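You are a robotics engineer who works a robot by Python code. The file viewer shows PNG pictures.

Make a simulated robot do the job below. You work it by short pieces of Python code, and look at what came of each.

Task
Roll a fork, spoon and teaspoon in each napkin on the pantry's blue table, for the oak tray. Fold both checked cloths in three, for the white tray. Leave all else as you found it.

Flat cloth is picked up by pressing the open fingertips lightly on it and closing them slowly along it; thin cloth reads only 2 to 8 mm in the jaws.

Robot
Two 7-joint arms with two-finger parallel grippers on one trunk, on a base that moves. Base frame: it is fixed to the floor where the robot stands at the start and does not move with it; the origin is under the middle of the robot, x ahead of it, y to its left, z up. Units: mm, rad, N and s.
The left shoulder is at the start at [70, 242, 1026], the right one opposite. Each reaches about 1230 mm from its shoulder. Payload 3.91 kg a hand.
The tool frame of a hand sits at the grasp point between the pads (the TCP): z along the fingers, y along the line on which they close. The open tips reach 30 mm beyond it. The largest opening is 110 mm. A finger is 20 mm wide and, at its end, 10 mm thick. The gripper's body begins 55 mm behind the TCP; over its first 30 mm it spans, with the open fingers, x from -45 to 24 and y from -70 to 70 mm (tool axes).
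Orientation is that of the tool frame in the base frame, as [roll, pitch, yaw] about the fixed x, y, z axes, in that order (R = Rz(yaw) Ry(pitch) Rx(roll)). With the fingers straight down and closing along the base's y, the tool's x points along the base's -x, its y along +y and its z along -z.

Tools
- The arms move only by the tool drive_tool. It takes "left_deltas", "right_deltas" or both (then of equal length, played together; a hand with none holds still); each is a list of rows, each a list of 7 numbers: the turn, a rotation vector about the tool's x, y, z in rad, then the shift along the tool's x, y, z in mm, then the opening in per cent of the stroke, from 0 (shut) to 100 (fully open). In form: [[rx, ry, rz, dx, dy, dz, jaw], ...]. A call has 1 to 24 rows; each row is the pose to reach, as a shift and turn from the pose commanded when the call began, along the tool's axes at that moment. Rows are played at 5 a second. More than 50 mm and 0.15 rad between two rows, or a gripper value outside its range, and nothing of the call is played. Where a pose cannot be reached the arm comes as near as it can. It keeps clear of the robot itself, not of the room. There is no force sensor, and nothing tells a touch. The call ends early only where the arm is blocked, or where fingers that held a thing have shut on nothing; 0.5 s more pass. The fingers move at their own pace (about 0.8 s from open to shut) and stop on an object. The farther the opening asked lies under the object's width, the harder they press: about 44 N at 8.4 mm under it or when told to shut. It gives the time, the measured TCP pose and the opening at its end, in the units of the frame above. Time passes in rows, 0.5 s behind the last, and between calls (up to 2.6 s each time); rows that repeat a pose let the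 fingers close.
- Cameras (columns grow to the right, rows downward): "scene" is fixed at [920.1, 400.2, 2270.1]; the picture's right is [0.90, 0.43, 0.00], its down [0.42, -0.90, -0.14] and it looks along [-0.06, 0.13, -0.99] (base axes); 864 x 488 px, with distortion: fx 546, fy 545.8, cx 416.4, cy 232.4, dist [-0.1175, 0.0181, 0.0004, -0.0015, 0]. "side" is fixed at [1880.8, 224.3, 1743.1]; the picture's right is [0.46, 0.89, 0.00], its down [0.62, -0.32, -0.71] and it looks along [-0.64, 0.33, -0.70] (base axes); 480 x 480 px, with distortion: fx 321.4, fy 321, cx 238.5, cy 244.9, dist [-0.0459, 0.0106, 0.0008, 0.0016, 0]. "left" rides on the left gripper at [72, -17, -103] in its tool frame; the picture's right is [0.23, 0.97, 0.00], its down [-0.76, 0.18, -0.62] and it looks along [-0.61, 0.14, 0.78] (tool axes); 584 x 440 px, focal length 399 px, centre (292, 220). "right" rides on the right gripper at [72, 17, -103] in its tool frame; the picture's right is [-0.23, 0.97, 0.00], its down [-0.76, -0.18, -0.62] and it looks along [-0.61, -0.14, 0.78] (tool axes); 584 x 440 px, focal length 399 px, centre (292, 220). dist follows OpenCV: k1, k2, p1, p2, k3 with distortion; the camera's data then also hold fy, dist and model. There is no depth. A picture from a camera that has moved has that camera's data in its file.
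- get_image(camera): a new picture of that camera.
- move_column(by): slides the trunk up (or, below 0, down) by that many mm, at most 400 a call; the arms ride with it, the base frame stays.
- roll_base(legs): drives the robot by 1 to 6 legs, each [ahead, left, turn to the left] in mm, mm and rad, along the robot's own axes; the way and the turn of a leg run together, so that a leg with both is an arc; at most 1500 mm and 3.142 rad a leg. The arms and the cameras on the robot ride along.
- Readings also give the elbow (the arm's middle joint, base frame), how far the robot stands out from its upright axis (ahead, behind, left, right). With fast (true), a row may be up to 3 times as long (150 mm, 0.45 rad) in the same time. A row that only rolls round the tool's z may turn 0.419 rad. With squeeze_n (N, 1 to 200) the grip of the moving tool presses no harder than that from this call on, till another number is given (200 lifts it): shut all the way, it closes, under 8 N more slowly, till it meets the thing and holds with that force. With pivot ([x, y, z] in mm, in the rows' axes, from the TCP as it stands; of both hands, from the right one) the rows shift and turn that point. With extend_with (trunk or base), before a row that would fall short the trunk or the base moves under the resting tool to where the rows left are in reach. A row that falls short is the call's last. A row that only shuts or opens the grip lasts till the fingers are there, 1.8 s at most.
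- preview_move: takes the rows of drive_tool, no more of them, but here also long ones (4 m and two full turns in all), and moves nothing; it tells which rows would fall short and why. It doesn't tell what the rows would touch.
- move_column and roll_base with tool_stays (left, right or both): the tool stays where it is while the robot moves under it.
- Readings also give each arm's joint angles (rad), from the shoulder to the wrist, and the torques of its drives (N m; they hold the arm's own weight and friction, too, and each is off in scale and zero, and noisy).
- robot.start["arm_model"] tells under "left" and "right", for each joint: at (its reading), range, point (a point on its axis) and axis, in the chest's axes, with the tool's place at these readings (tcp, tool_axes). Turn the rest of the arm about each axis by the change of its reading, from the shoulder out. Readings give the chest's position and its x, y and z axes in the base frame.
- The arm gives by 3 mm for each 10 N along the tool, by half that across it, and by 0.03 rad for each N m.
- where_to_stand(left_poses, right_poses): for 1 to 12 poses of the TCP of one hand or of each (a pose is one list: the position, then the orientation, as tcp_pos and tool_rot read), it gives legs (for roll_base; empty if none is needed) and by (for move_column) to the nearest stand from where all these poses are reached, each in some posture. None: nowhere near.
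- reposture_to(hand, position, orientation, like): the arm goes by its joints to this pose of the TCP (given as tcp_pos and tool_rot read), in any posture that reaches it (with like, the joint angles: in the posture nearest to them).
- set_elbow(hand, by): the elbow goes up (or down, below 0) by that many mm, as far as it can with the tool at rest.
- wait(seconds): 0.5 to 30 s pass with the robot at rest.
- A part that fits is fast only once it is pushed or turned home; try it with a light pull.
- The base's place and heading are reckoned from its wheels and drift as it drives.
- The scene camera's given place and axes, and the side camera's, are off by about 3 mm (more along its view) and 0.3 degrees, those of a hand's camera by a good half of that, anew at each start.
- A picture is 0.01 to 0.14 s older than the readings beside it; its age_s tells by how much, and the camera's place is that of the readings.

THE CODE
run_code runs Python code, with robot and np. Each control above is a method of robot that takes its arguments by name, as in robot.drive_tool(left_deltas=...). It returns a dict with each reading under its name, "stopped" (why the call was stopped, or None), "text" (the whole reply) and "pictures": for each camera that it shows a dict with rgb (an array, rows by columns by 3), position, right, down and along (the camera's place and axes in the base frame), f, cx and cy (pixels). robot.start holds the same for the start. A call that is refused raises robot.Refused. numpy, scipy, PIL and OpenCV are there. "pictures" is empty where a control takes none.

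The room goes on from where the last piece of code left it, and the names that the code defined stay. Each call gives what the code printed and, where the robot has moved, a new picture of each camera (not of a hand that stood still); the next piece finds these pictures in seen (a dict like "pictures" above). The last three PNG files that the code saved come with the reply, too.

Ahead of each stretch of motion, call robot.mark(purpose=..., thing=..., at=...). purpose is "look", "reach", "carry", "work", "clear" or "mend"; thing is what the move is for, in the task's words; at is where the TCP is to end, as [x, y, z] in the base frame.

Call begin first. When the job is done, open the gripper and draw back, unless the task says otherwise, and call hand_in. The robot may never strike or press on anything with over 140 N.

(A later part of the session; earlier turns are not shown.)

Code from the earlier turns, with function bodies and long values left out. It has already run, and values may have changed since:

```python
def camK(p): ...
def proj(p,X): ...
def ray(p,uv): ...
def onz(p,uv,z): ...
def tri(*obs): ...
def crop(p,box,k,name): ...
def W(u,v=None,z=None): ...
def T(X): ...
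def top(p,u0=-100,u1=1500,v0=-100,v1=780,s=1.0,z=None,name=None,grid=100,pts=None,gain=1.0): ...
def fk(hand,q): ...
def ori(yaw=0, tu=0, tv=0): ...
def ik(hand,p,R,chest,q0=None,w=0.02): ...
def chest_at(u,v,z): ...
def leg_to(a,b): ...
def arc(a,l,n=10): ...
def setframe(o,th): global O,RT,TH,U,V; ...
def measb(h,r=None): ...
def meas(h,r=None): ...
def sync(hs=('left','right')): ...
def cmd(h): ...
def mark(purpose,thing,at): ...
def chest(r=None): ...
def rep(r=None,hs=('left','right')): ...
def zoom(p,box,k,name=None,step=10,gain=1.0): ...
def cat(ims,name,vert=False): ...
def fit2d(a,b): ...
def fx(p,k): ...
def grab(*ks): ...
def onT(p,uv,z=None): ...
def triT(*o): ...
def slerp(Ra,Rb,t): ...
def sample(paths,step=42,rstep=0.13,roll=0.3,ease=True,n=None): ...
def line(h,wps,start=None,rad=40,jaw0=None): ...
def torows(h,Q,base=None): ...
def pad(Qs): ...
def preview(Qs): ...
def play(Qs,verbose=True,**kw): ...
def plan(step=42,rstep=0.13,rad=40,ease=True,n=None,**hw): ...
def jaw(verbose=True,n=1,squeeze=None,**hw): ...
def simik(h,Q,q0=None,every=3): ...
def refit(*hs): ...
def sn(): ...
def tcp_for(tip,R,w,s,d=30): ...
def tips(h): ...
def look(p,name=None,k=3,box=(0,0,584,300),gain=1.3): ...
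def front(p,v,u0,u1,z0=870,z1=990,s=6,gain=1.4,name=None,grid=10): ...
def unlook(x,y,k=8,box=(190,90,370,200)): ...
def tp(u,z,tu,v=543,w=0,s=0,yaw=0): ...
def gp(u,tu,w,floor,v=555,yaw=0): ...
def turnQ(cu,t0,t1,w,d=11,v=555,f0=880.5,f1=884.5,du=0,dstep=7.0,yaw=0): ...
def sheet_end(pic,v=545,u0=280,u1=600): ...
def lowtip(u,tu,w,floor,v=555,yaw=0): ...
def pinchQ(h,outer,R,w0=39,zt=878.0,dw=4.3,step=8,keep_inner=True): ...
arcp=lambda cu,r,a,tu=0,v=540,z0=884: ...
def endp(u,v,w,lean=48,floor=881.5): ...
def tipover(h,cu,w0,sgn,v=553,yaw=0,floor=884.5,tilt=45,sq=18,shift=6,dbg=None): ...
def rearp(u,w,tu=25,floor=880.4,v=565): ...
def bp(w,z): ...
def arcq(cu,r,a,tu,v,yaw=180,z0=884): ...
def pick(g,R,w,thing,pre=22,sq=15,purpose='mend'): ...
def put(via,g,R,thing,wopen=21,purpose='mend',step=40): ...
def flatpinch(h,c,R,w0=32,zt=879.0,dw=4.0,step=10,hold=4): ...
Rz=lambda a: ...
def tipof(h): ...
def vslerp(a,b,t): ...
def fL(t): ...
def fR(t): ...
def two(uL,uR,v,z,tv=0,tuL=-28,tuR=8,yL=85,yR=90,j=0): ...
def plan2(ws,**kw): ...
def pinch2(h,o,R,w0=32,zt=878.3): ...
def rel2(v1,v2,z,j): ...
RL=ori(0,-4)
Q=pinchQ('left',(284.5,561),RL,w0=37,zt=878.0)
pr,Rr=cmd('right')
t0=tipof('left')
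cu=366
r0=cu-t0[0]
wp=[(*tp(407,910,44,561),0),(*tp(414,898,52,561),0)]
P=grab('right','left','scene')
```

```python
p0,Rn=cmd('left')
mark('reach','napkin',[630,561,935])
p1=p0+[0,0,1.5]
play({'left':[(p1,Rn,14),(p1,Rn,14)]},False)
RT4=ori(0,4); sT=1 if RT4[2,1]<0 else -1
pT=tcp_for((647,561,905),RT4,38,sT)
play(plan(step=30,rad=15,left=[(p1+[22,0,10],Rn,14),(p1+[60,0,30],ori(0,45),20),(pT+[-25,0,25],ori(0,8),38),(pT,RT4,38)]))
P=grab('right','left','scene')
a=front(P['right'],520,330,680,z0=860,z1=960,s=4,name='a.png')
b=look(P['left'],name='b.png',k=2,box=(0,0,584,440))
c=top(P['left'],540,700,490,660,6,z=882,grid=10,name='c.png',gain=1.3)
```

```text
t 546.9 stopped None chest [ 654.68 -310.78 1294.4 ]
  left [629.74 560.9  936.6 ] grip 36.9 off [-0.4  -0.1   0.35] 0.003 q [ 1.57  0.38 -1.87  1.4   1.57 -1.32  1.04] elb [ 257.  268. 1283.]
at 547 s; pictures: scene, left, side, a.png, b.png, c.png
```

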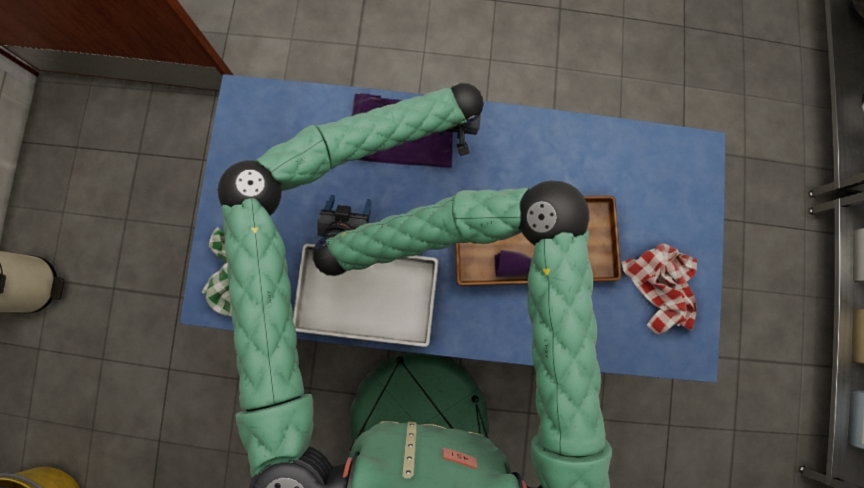

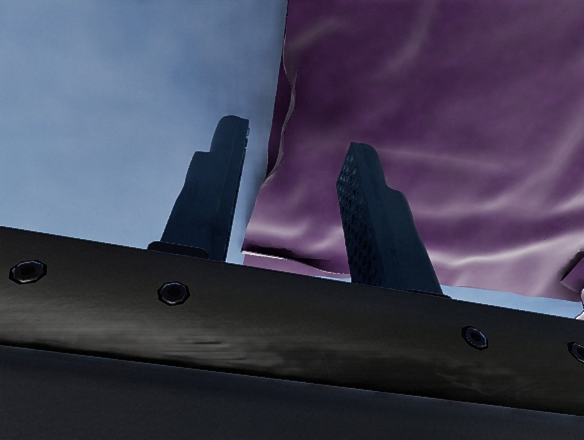

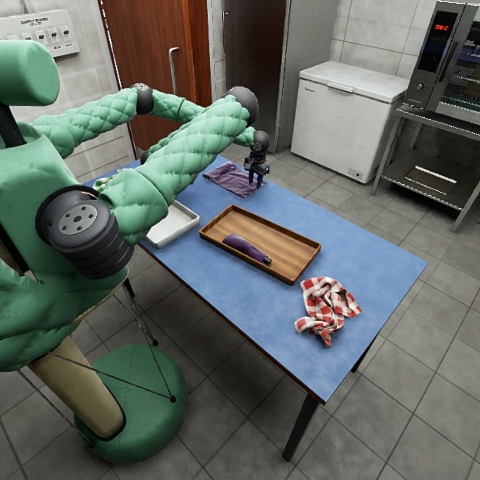

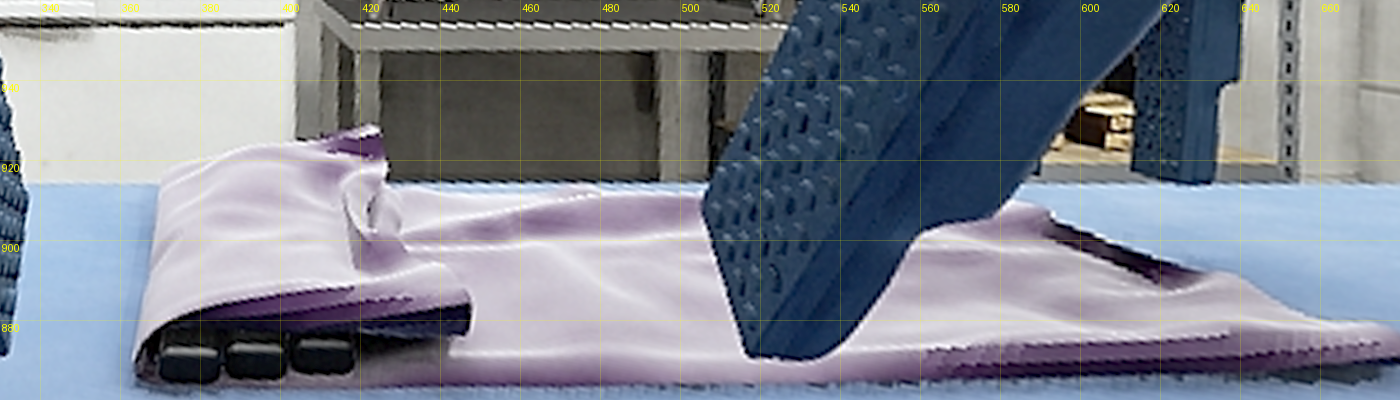

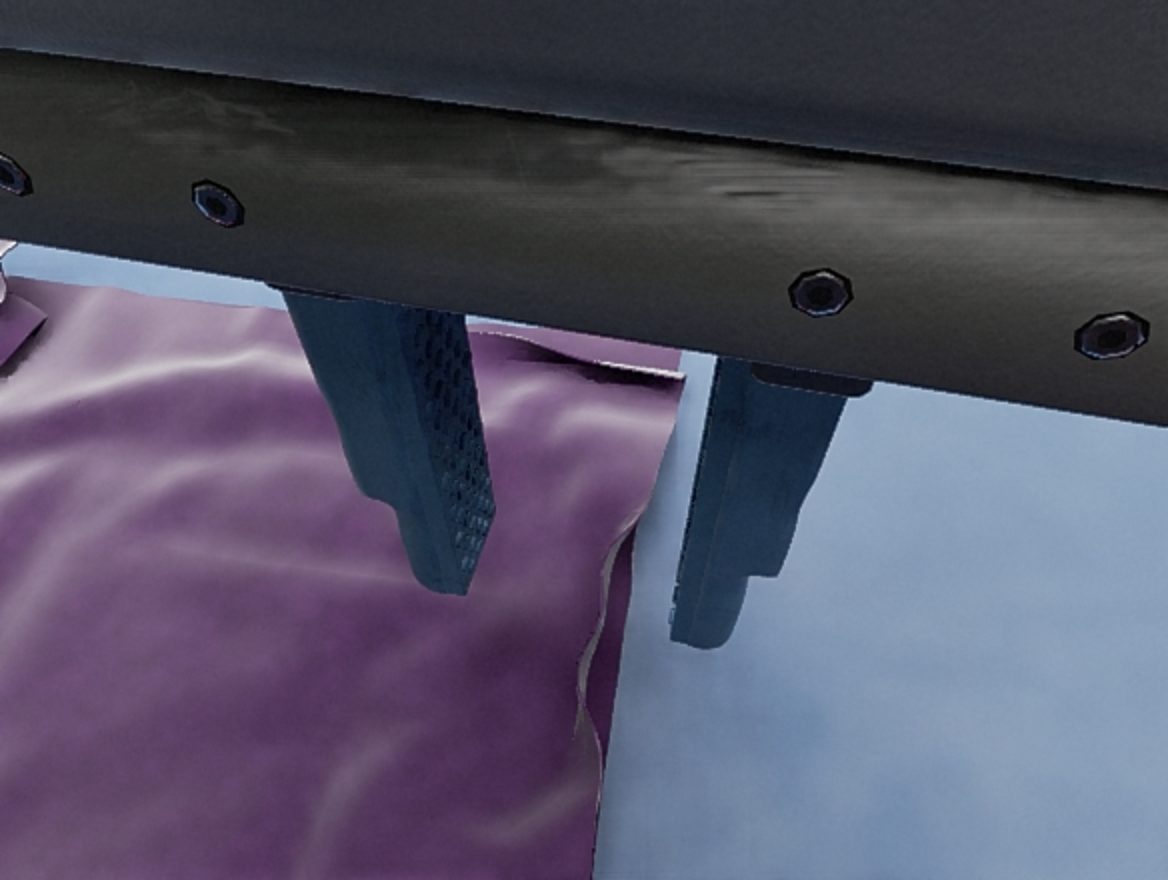

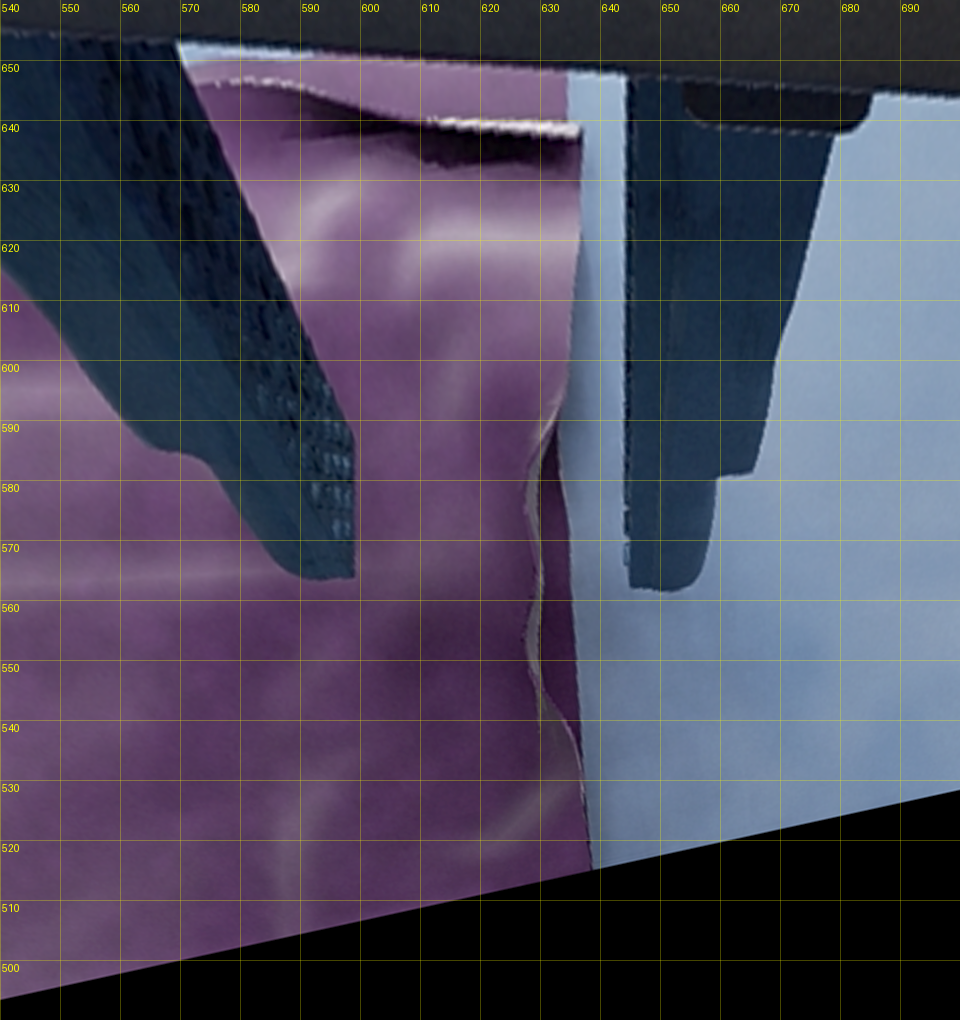

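```python
mark('work','napkin',[610,561,908])
Q=pinchQ('left',(641,561),RT4,w0=39,zt=878.0)
play({'left':Q},squeeze_n=25)
t0=tipof('left'); print(t0)
play(plan(step=10,rad=5,left=[(*tp(t0[0]-2,905,4,561),0)]))
P=grab('right','left')
a=front(P['right'],520,330,680,z0=860,z1=960,s=4,name='a.png')
b=look(P['left'],name='b.png',k=2,box=(0,0,584,440))
```

```text
t 550.6 stopped None chest [ 654.35 -311.09 1294.7 ]
  left [610.71 561.39 910.7 ] grip 3.1 off [-0.15  0.39  1.5 ] 0.004 q [ 1.54  0.4  -1.89  1.39  1.56 -1.29  1.02] elb [ 247.  264. 1271.]
[608.77 561.   879.27]
t 551.7 stopped None chest [ 654.29 -310.96 1294.7 ]
  left [609.14 560.91 935.3 ] grip 2.9 off [ 0.28 -0.09  0.37] 0.003 q [ 1.57  0.42 -1.87  1.41  1.57 -1.32  1.02] elb [ 241.  262. 1282.]
at 552 s; pictures: scene, left, side, a.png, b.png
```

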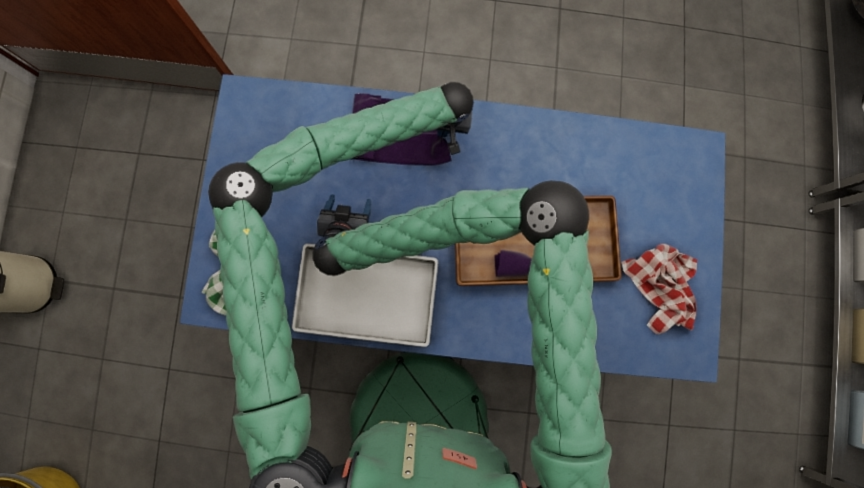

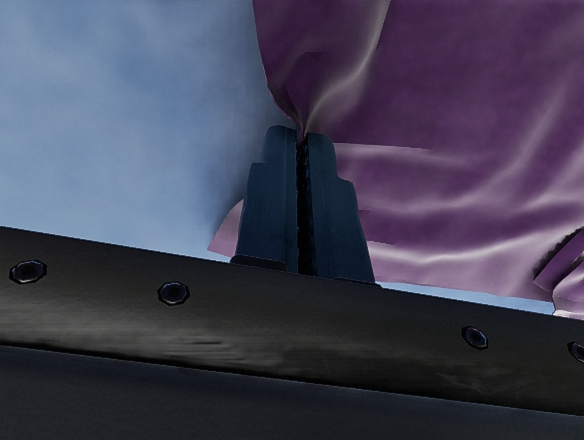

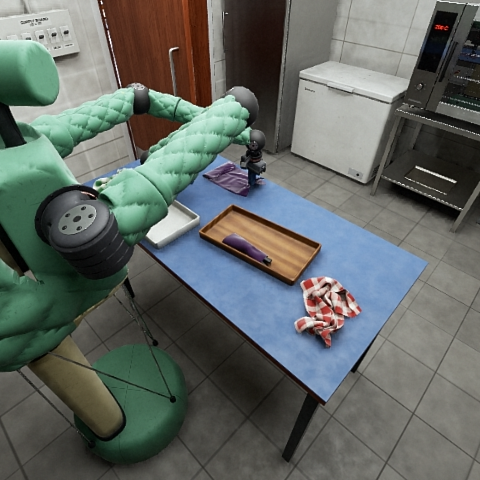

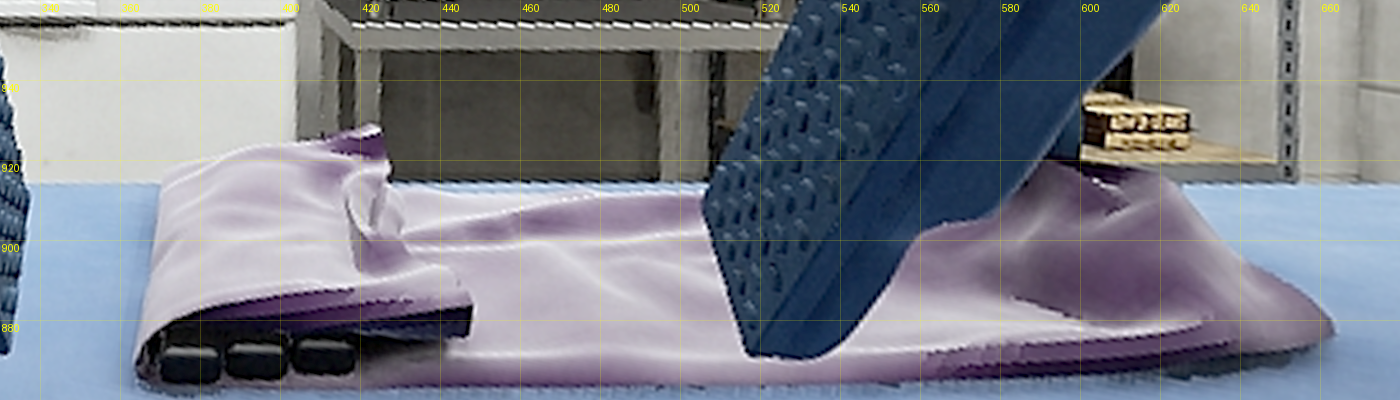

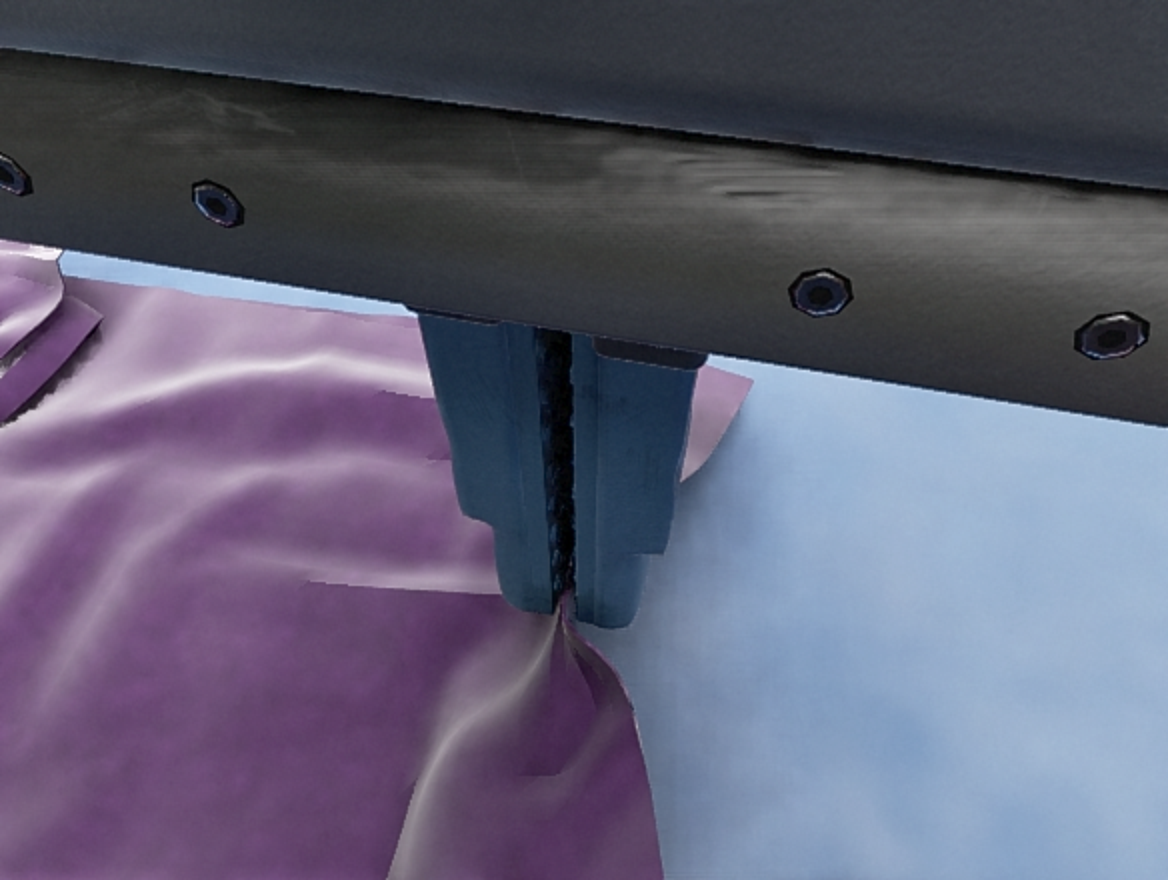

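```python
mark('work','napkin',[400,561,1100])
wp=[(*arcp(416,r_,a_,t_,561,z0=882),0) for a_,r_,t_ in [(160,191,14),(140,190,20),(120,190,15),(100,190,6),(85,191,-3)]]
play(plan(step=30,rad=25,left=wp))
P=grab('right','left','scene','side')
a=front(P['right'],520,300,540,z0=860,z1=1010,s=5,name='a.png')
b=look(P['left'],name='b.png',k=2,box=(0,0,584,440))
```

```text
t 554.8 stopped None chest [ 651.89 -311.66 1294.1 ]
  left [ 397.61  561.07 1102.7 ] grip 2.9 off [-0.17  0.07  0.47] 0.003 q [ 1.74  0.77 -1.81  1.54  1.72 -1.41  0.77] elb [  74.  166. 1356.]
at 555 s; pictures: scene, left, side, a.png, b.png
```

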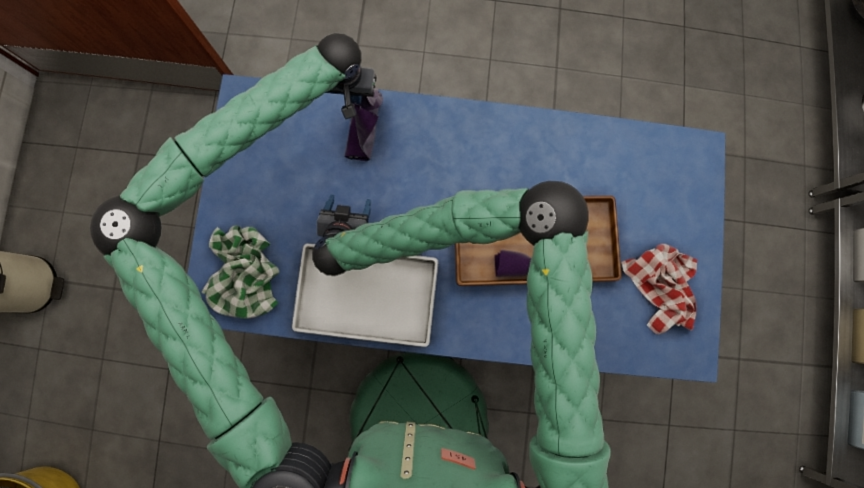

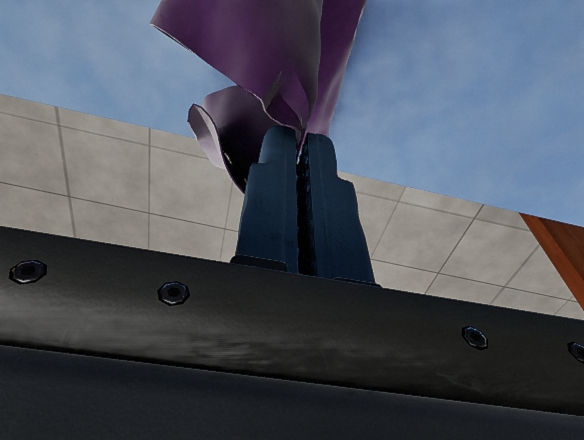

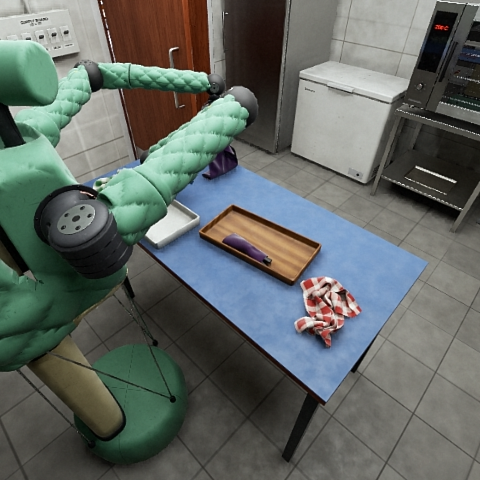

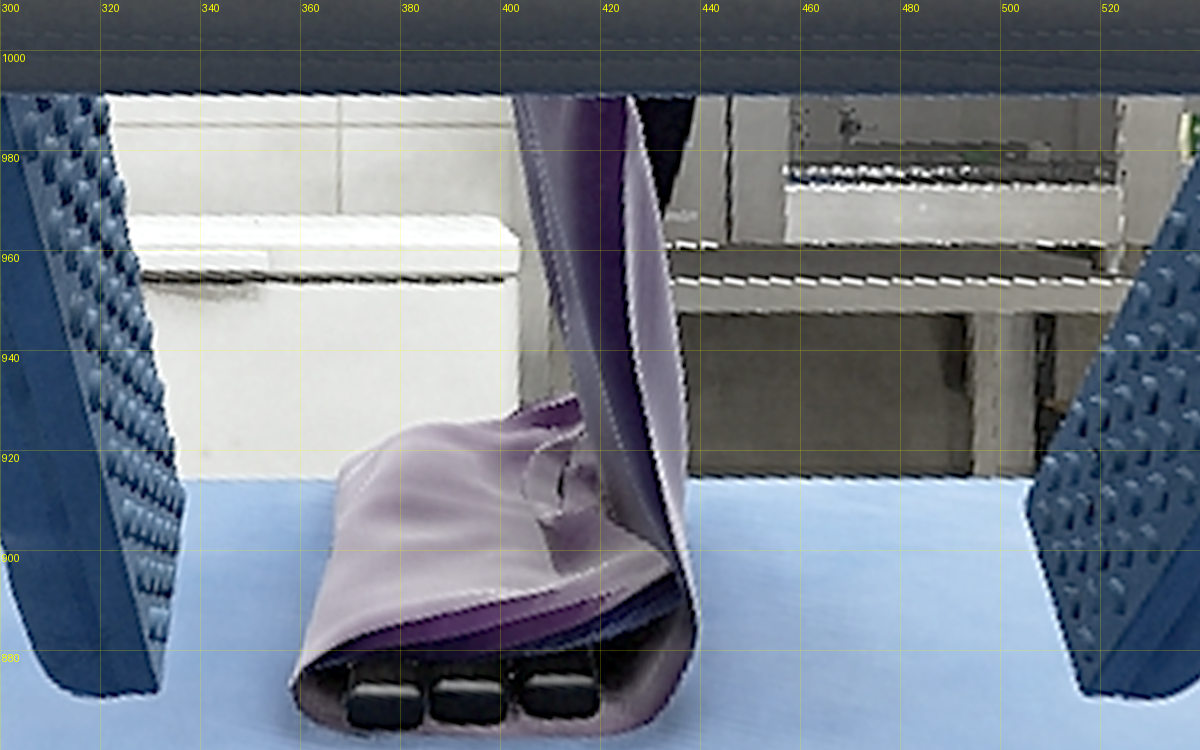

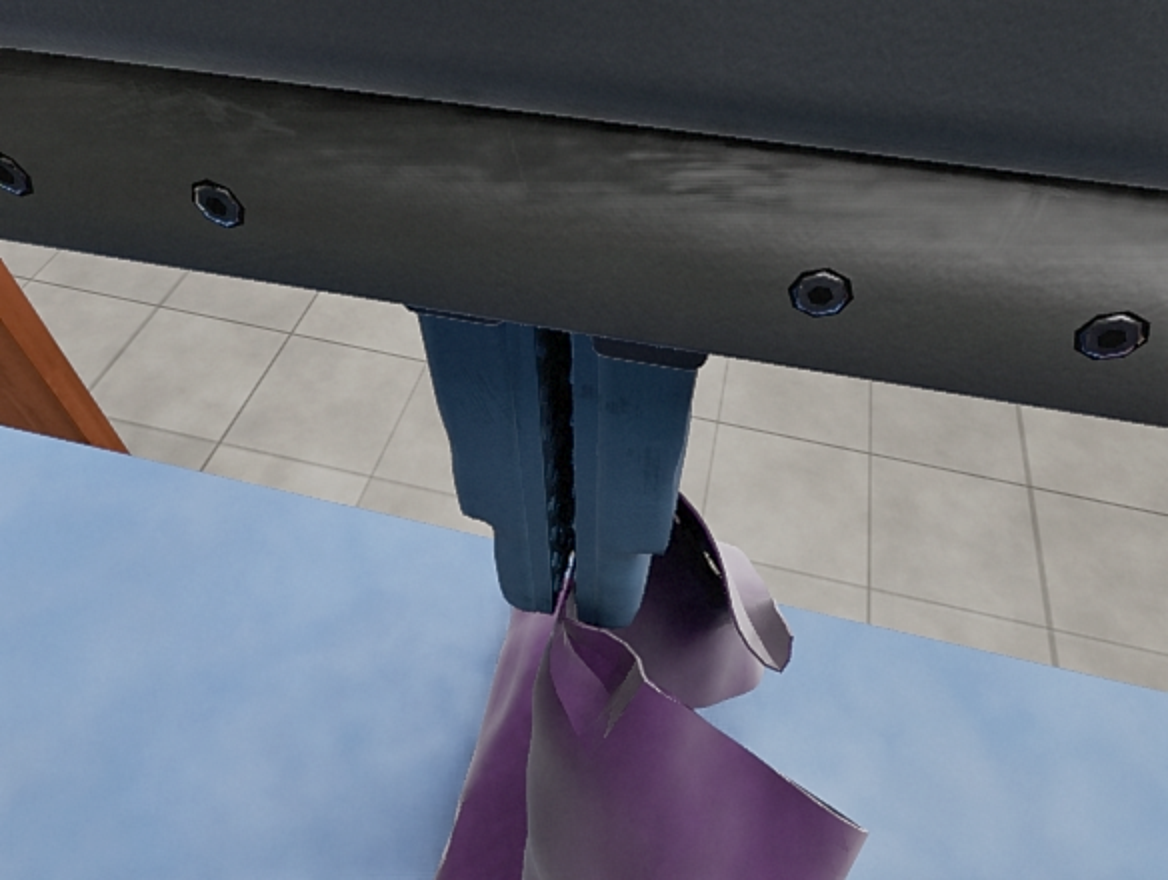

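```python
a=zoom(P['scene'],(325,70,405,170),8,gain=1.6)
b=zoom(P['side'],(185,125,265,195),10,gain=1.4)
cat([a,b],'a.png')
c=look(P['left'],name='b.png',k=3,box=(100,0,440,260),gain=1.6)
```

```text
at 555 s; pictures: a.png, b.png
```

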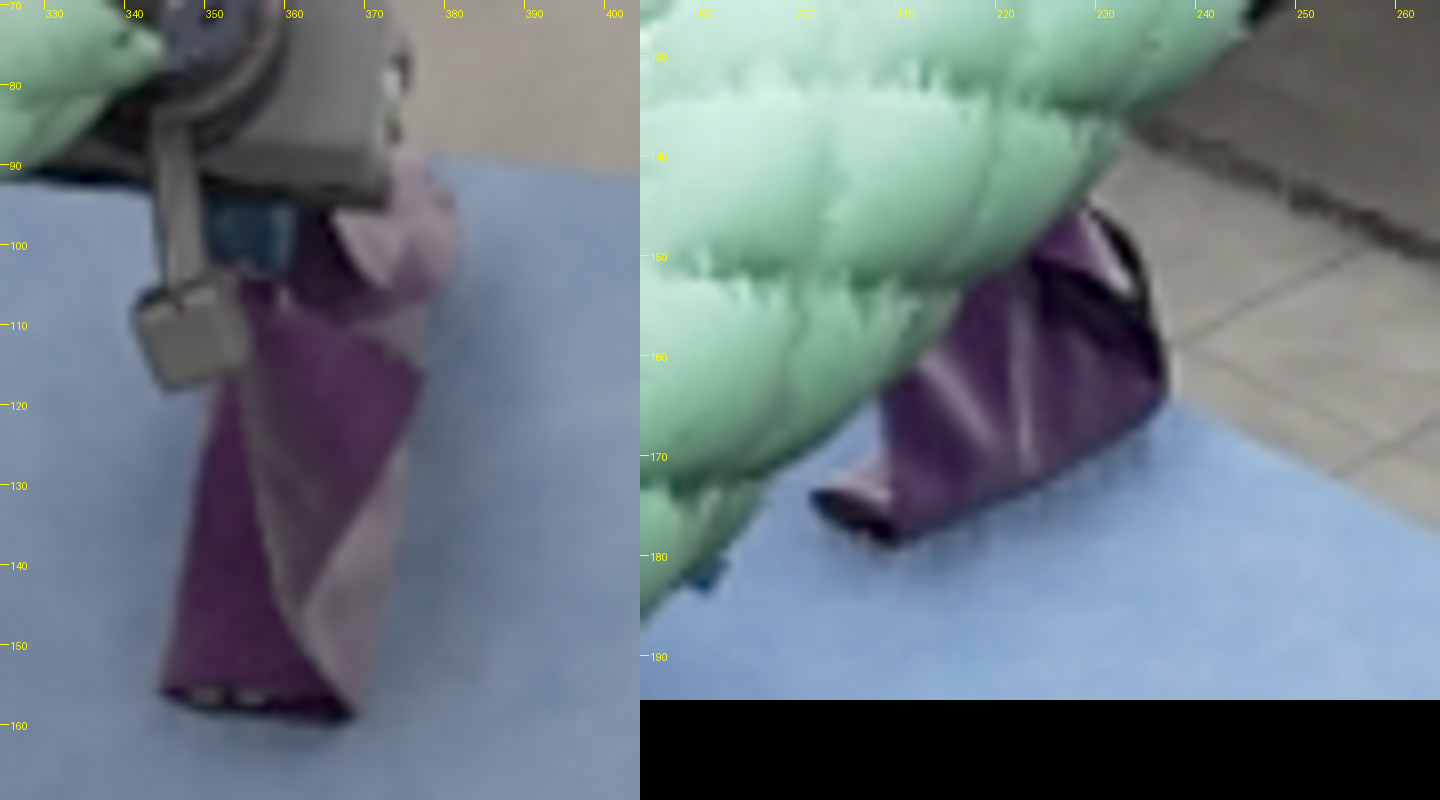

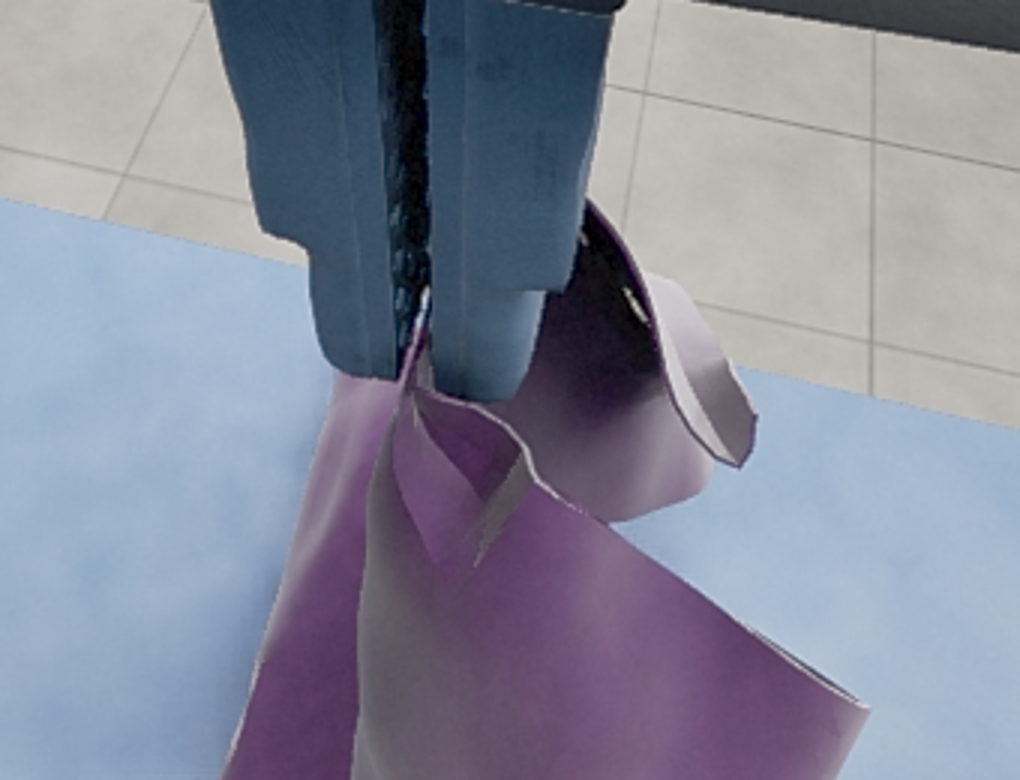

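```python
mark('work','napkin',[215,561,915])
wp=[(*arcp(416,r_,a_,t_,561,z0=896),0) for a_,r_,t_ in [(72,177,-28),(56,177,-46),(42,177,-55)]]
play(plan(step=24,rad=20,left=wp))
P=grab('right','left','scene','side')
a=front(P['right'],520,230,470,z0=860,z1=1010,s=5,name='a.png')
b=look(P['left'],name='b.png',k=2,box=(0,0,584,440))
c=top(P['scene'],200,480,440,690,4,z=940,grid=20,name='c.png',gain=1.5)
```

```text
t 557.6 stopped None chest [ 650.33 -312.15 1294.4 ]
  left [ 259.27  561.1  1032.2 ] grip 2.9 off [-0.62  0.1   0.56] 0.002 q [ 1.33  1.01 -1.48  1.32  2.44 -1.22  0.07] elb [ -15.   70. 1224.]
at 558 s; pictures: scene, left, side, a.png, b.png, c.png
```

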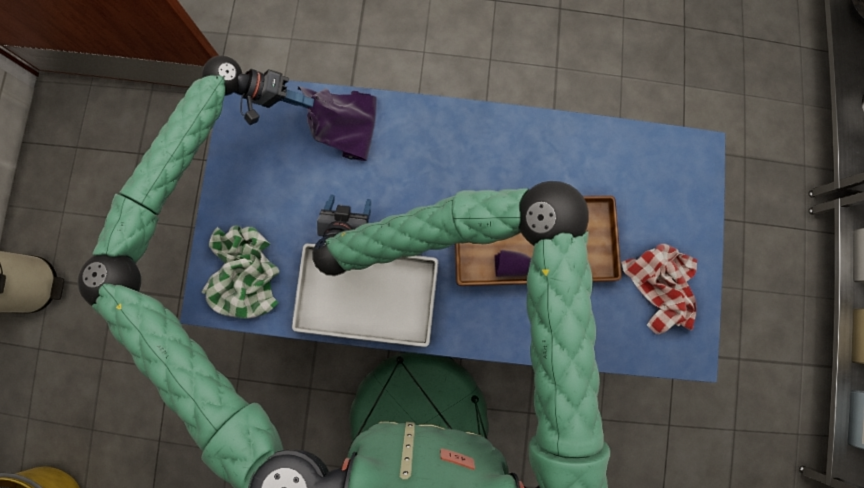

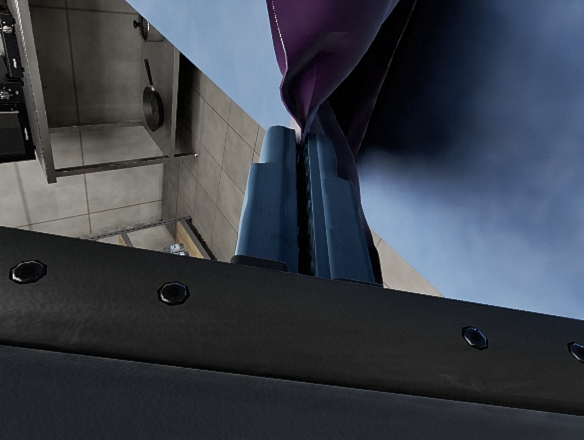

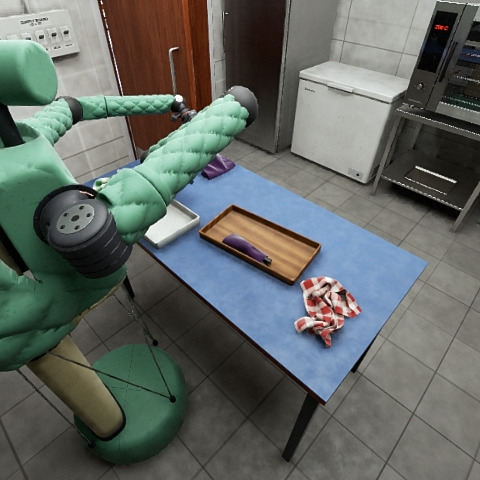

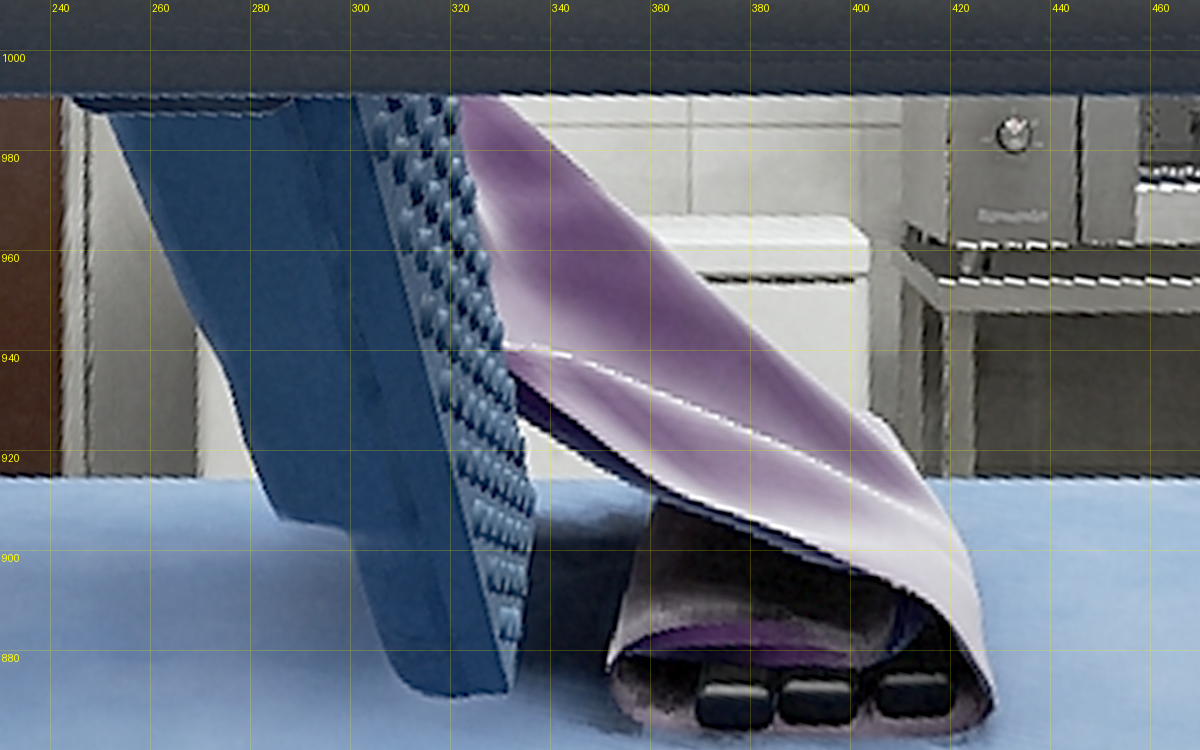

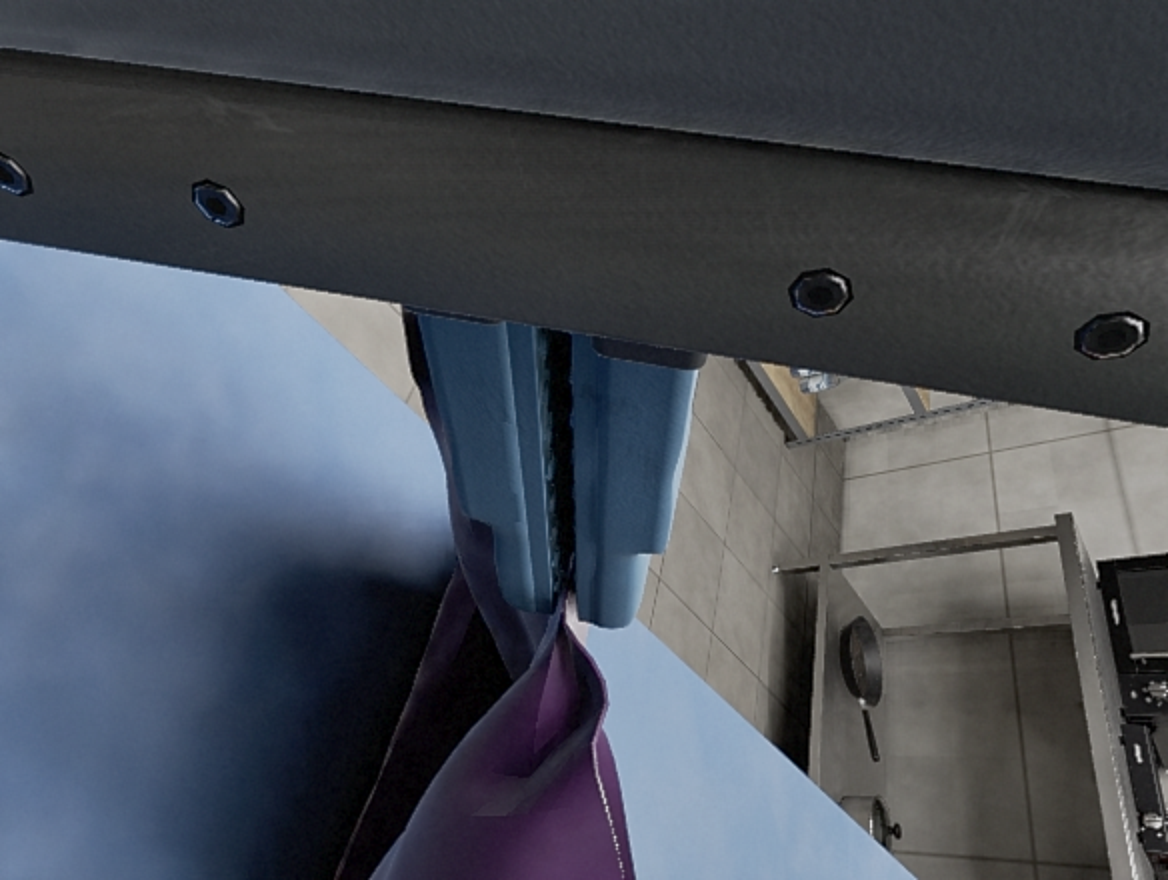

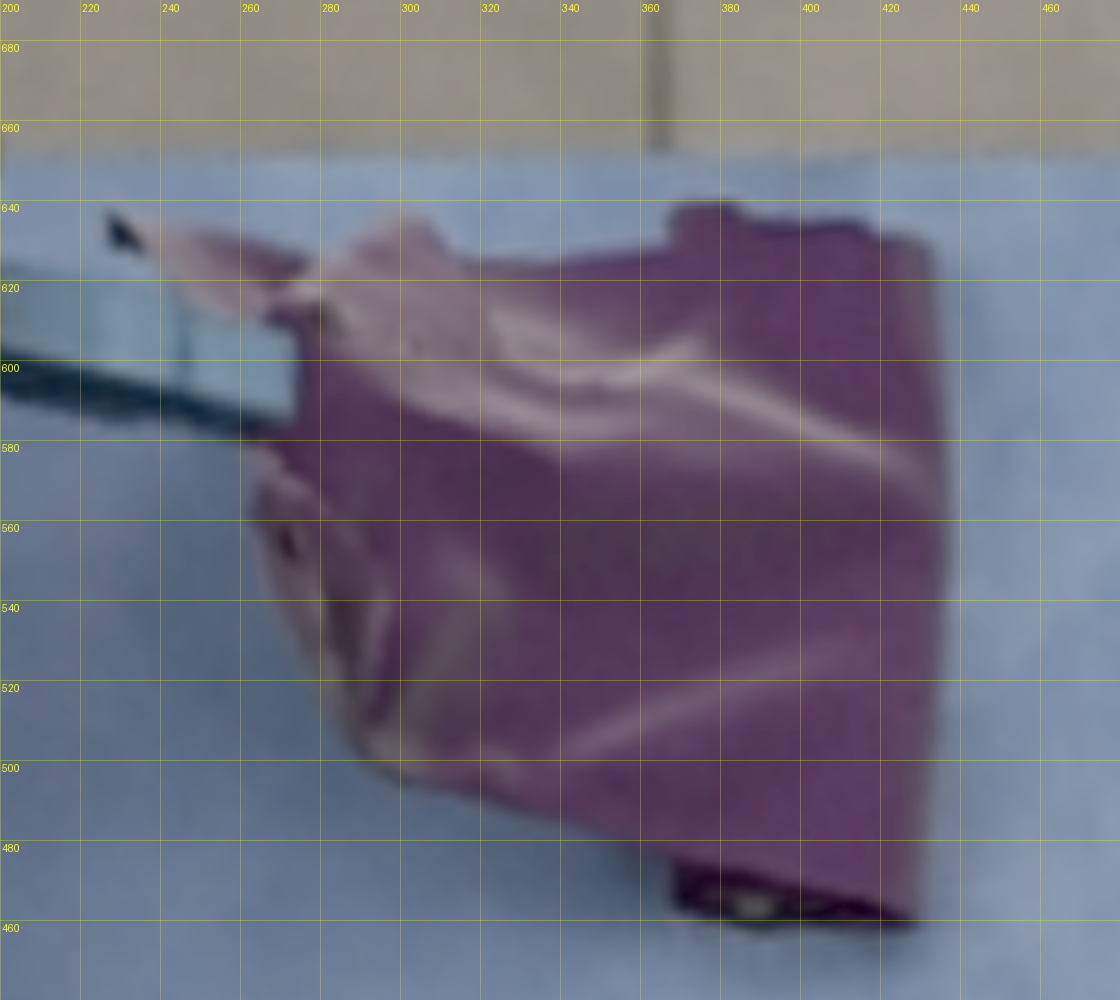

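```python
a=zoom(P['scene'],(0,0,300,160),4,name='a.png',step=20,gain=1.5)
b=zoom(P['side'],(60,0,260,200),5,name='b.png',step=20,gain=1.3)
for px in [(228,73),(0,45),(100,58),(165,0)]:
    print(px,onT(P['scene'],px,z=0))
```

```text
(228, 73) [-361.2  1044.71    0.  ]
(0, 45) [-1540.42  1103.11     0.  ]
(100, 58) [-991.58 1068.79    0.  ]
(165, 0) [-737.32 1384.59    0.  ]
at 558 s; pictures: a.png, b.png
```

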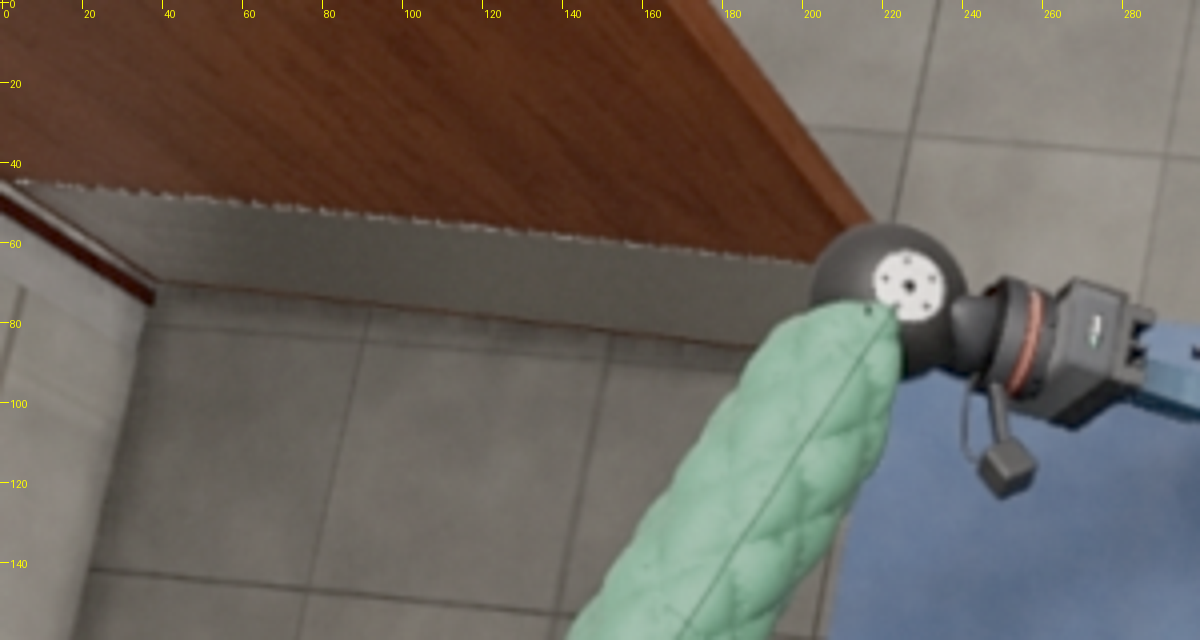

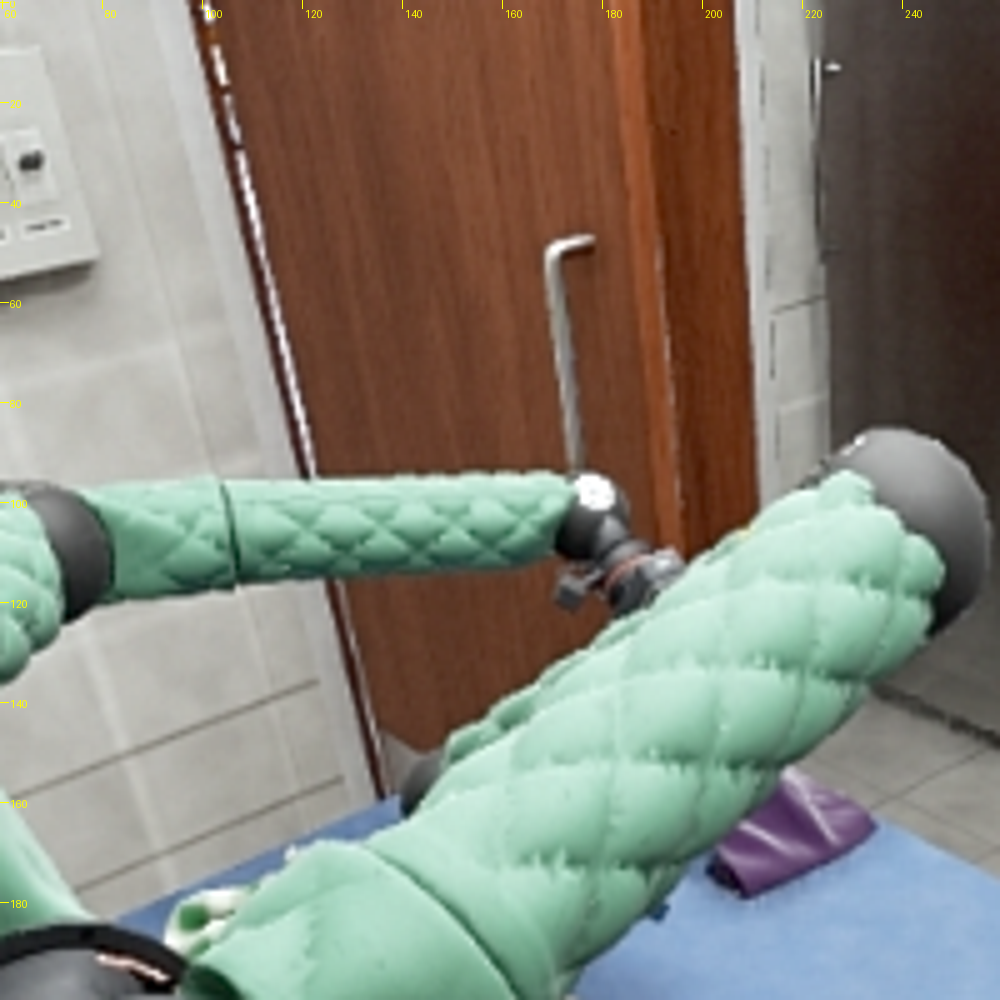

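```python
wp=[(*arcp(416,176.5,25,-54,561,z0=896),0),(*arcp(416,176,10,-52,561,z0=896),0),(*tp(241,897,-50,561),0)]
play(plan(step=20,rad=20,left=wp))
P=grab('right','left','scene','side')
a=front(P['right'],520,200,470,z0=860,z1=980,s=5,name='a.png')
b=look(P['left'],name='b.png',k=2,box=(0,0,584,440))
c=top(P['scene'],180,480,440,690,4,z=890,grid=20,name='c.png',gain=1.5)
```

```text
t 559.9 stopped None chest [ 650.43 -311.86 1295.4 ]
  left [218.26 561.05 916.9 ] grip 2.9 off [0.24 0.05 0.62] 0.005 q [ 1.24  0.97 -1.51  1.19  2.39 -1.2  -0.06] elb [  -4.   75. 1189.]
at 560 s; pictures: scene, left, side, a.png, b.png, c.png
```

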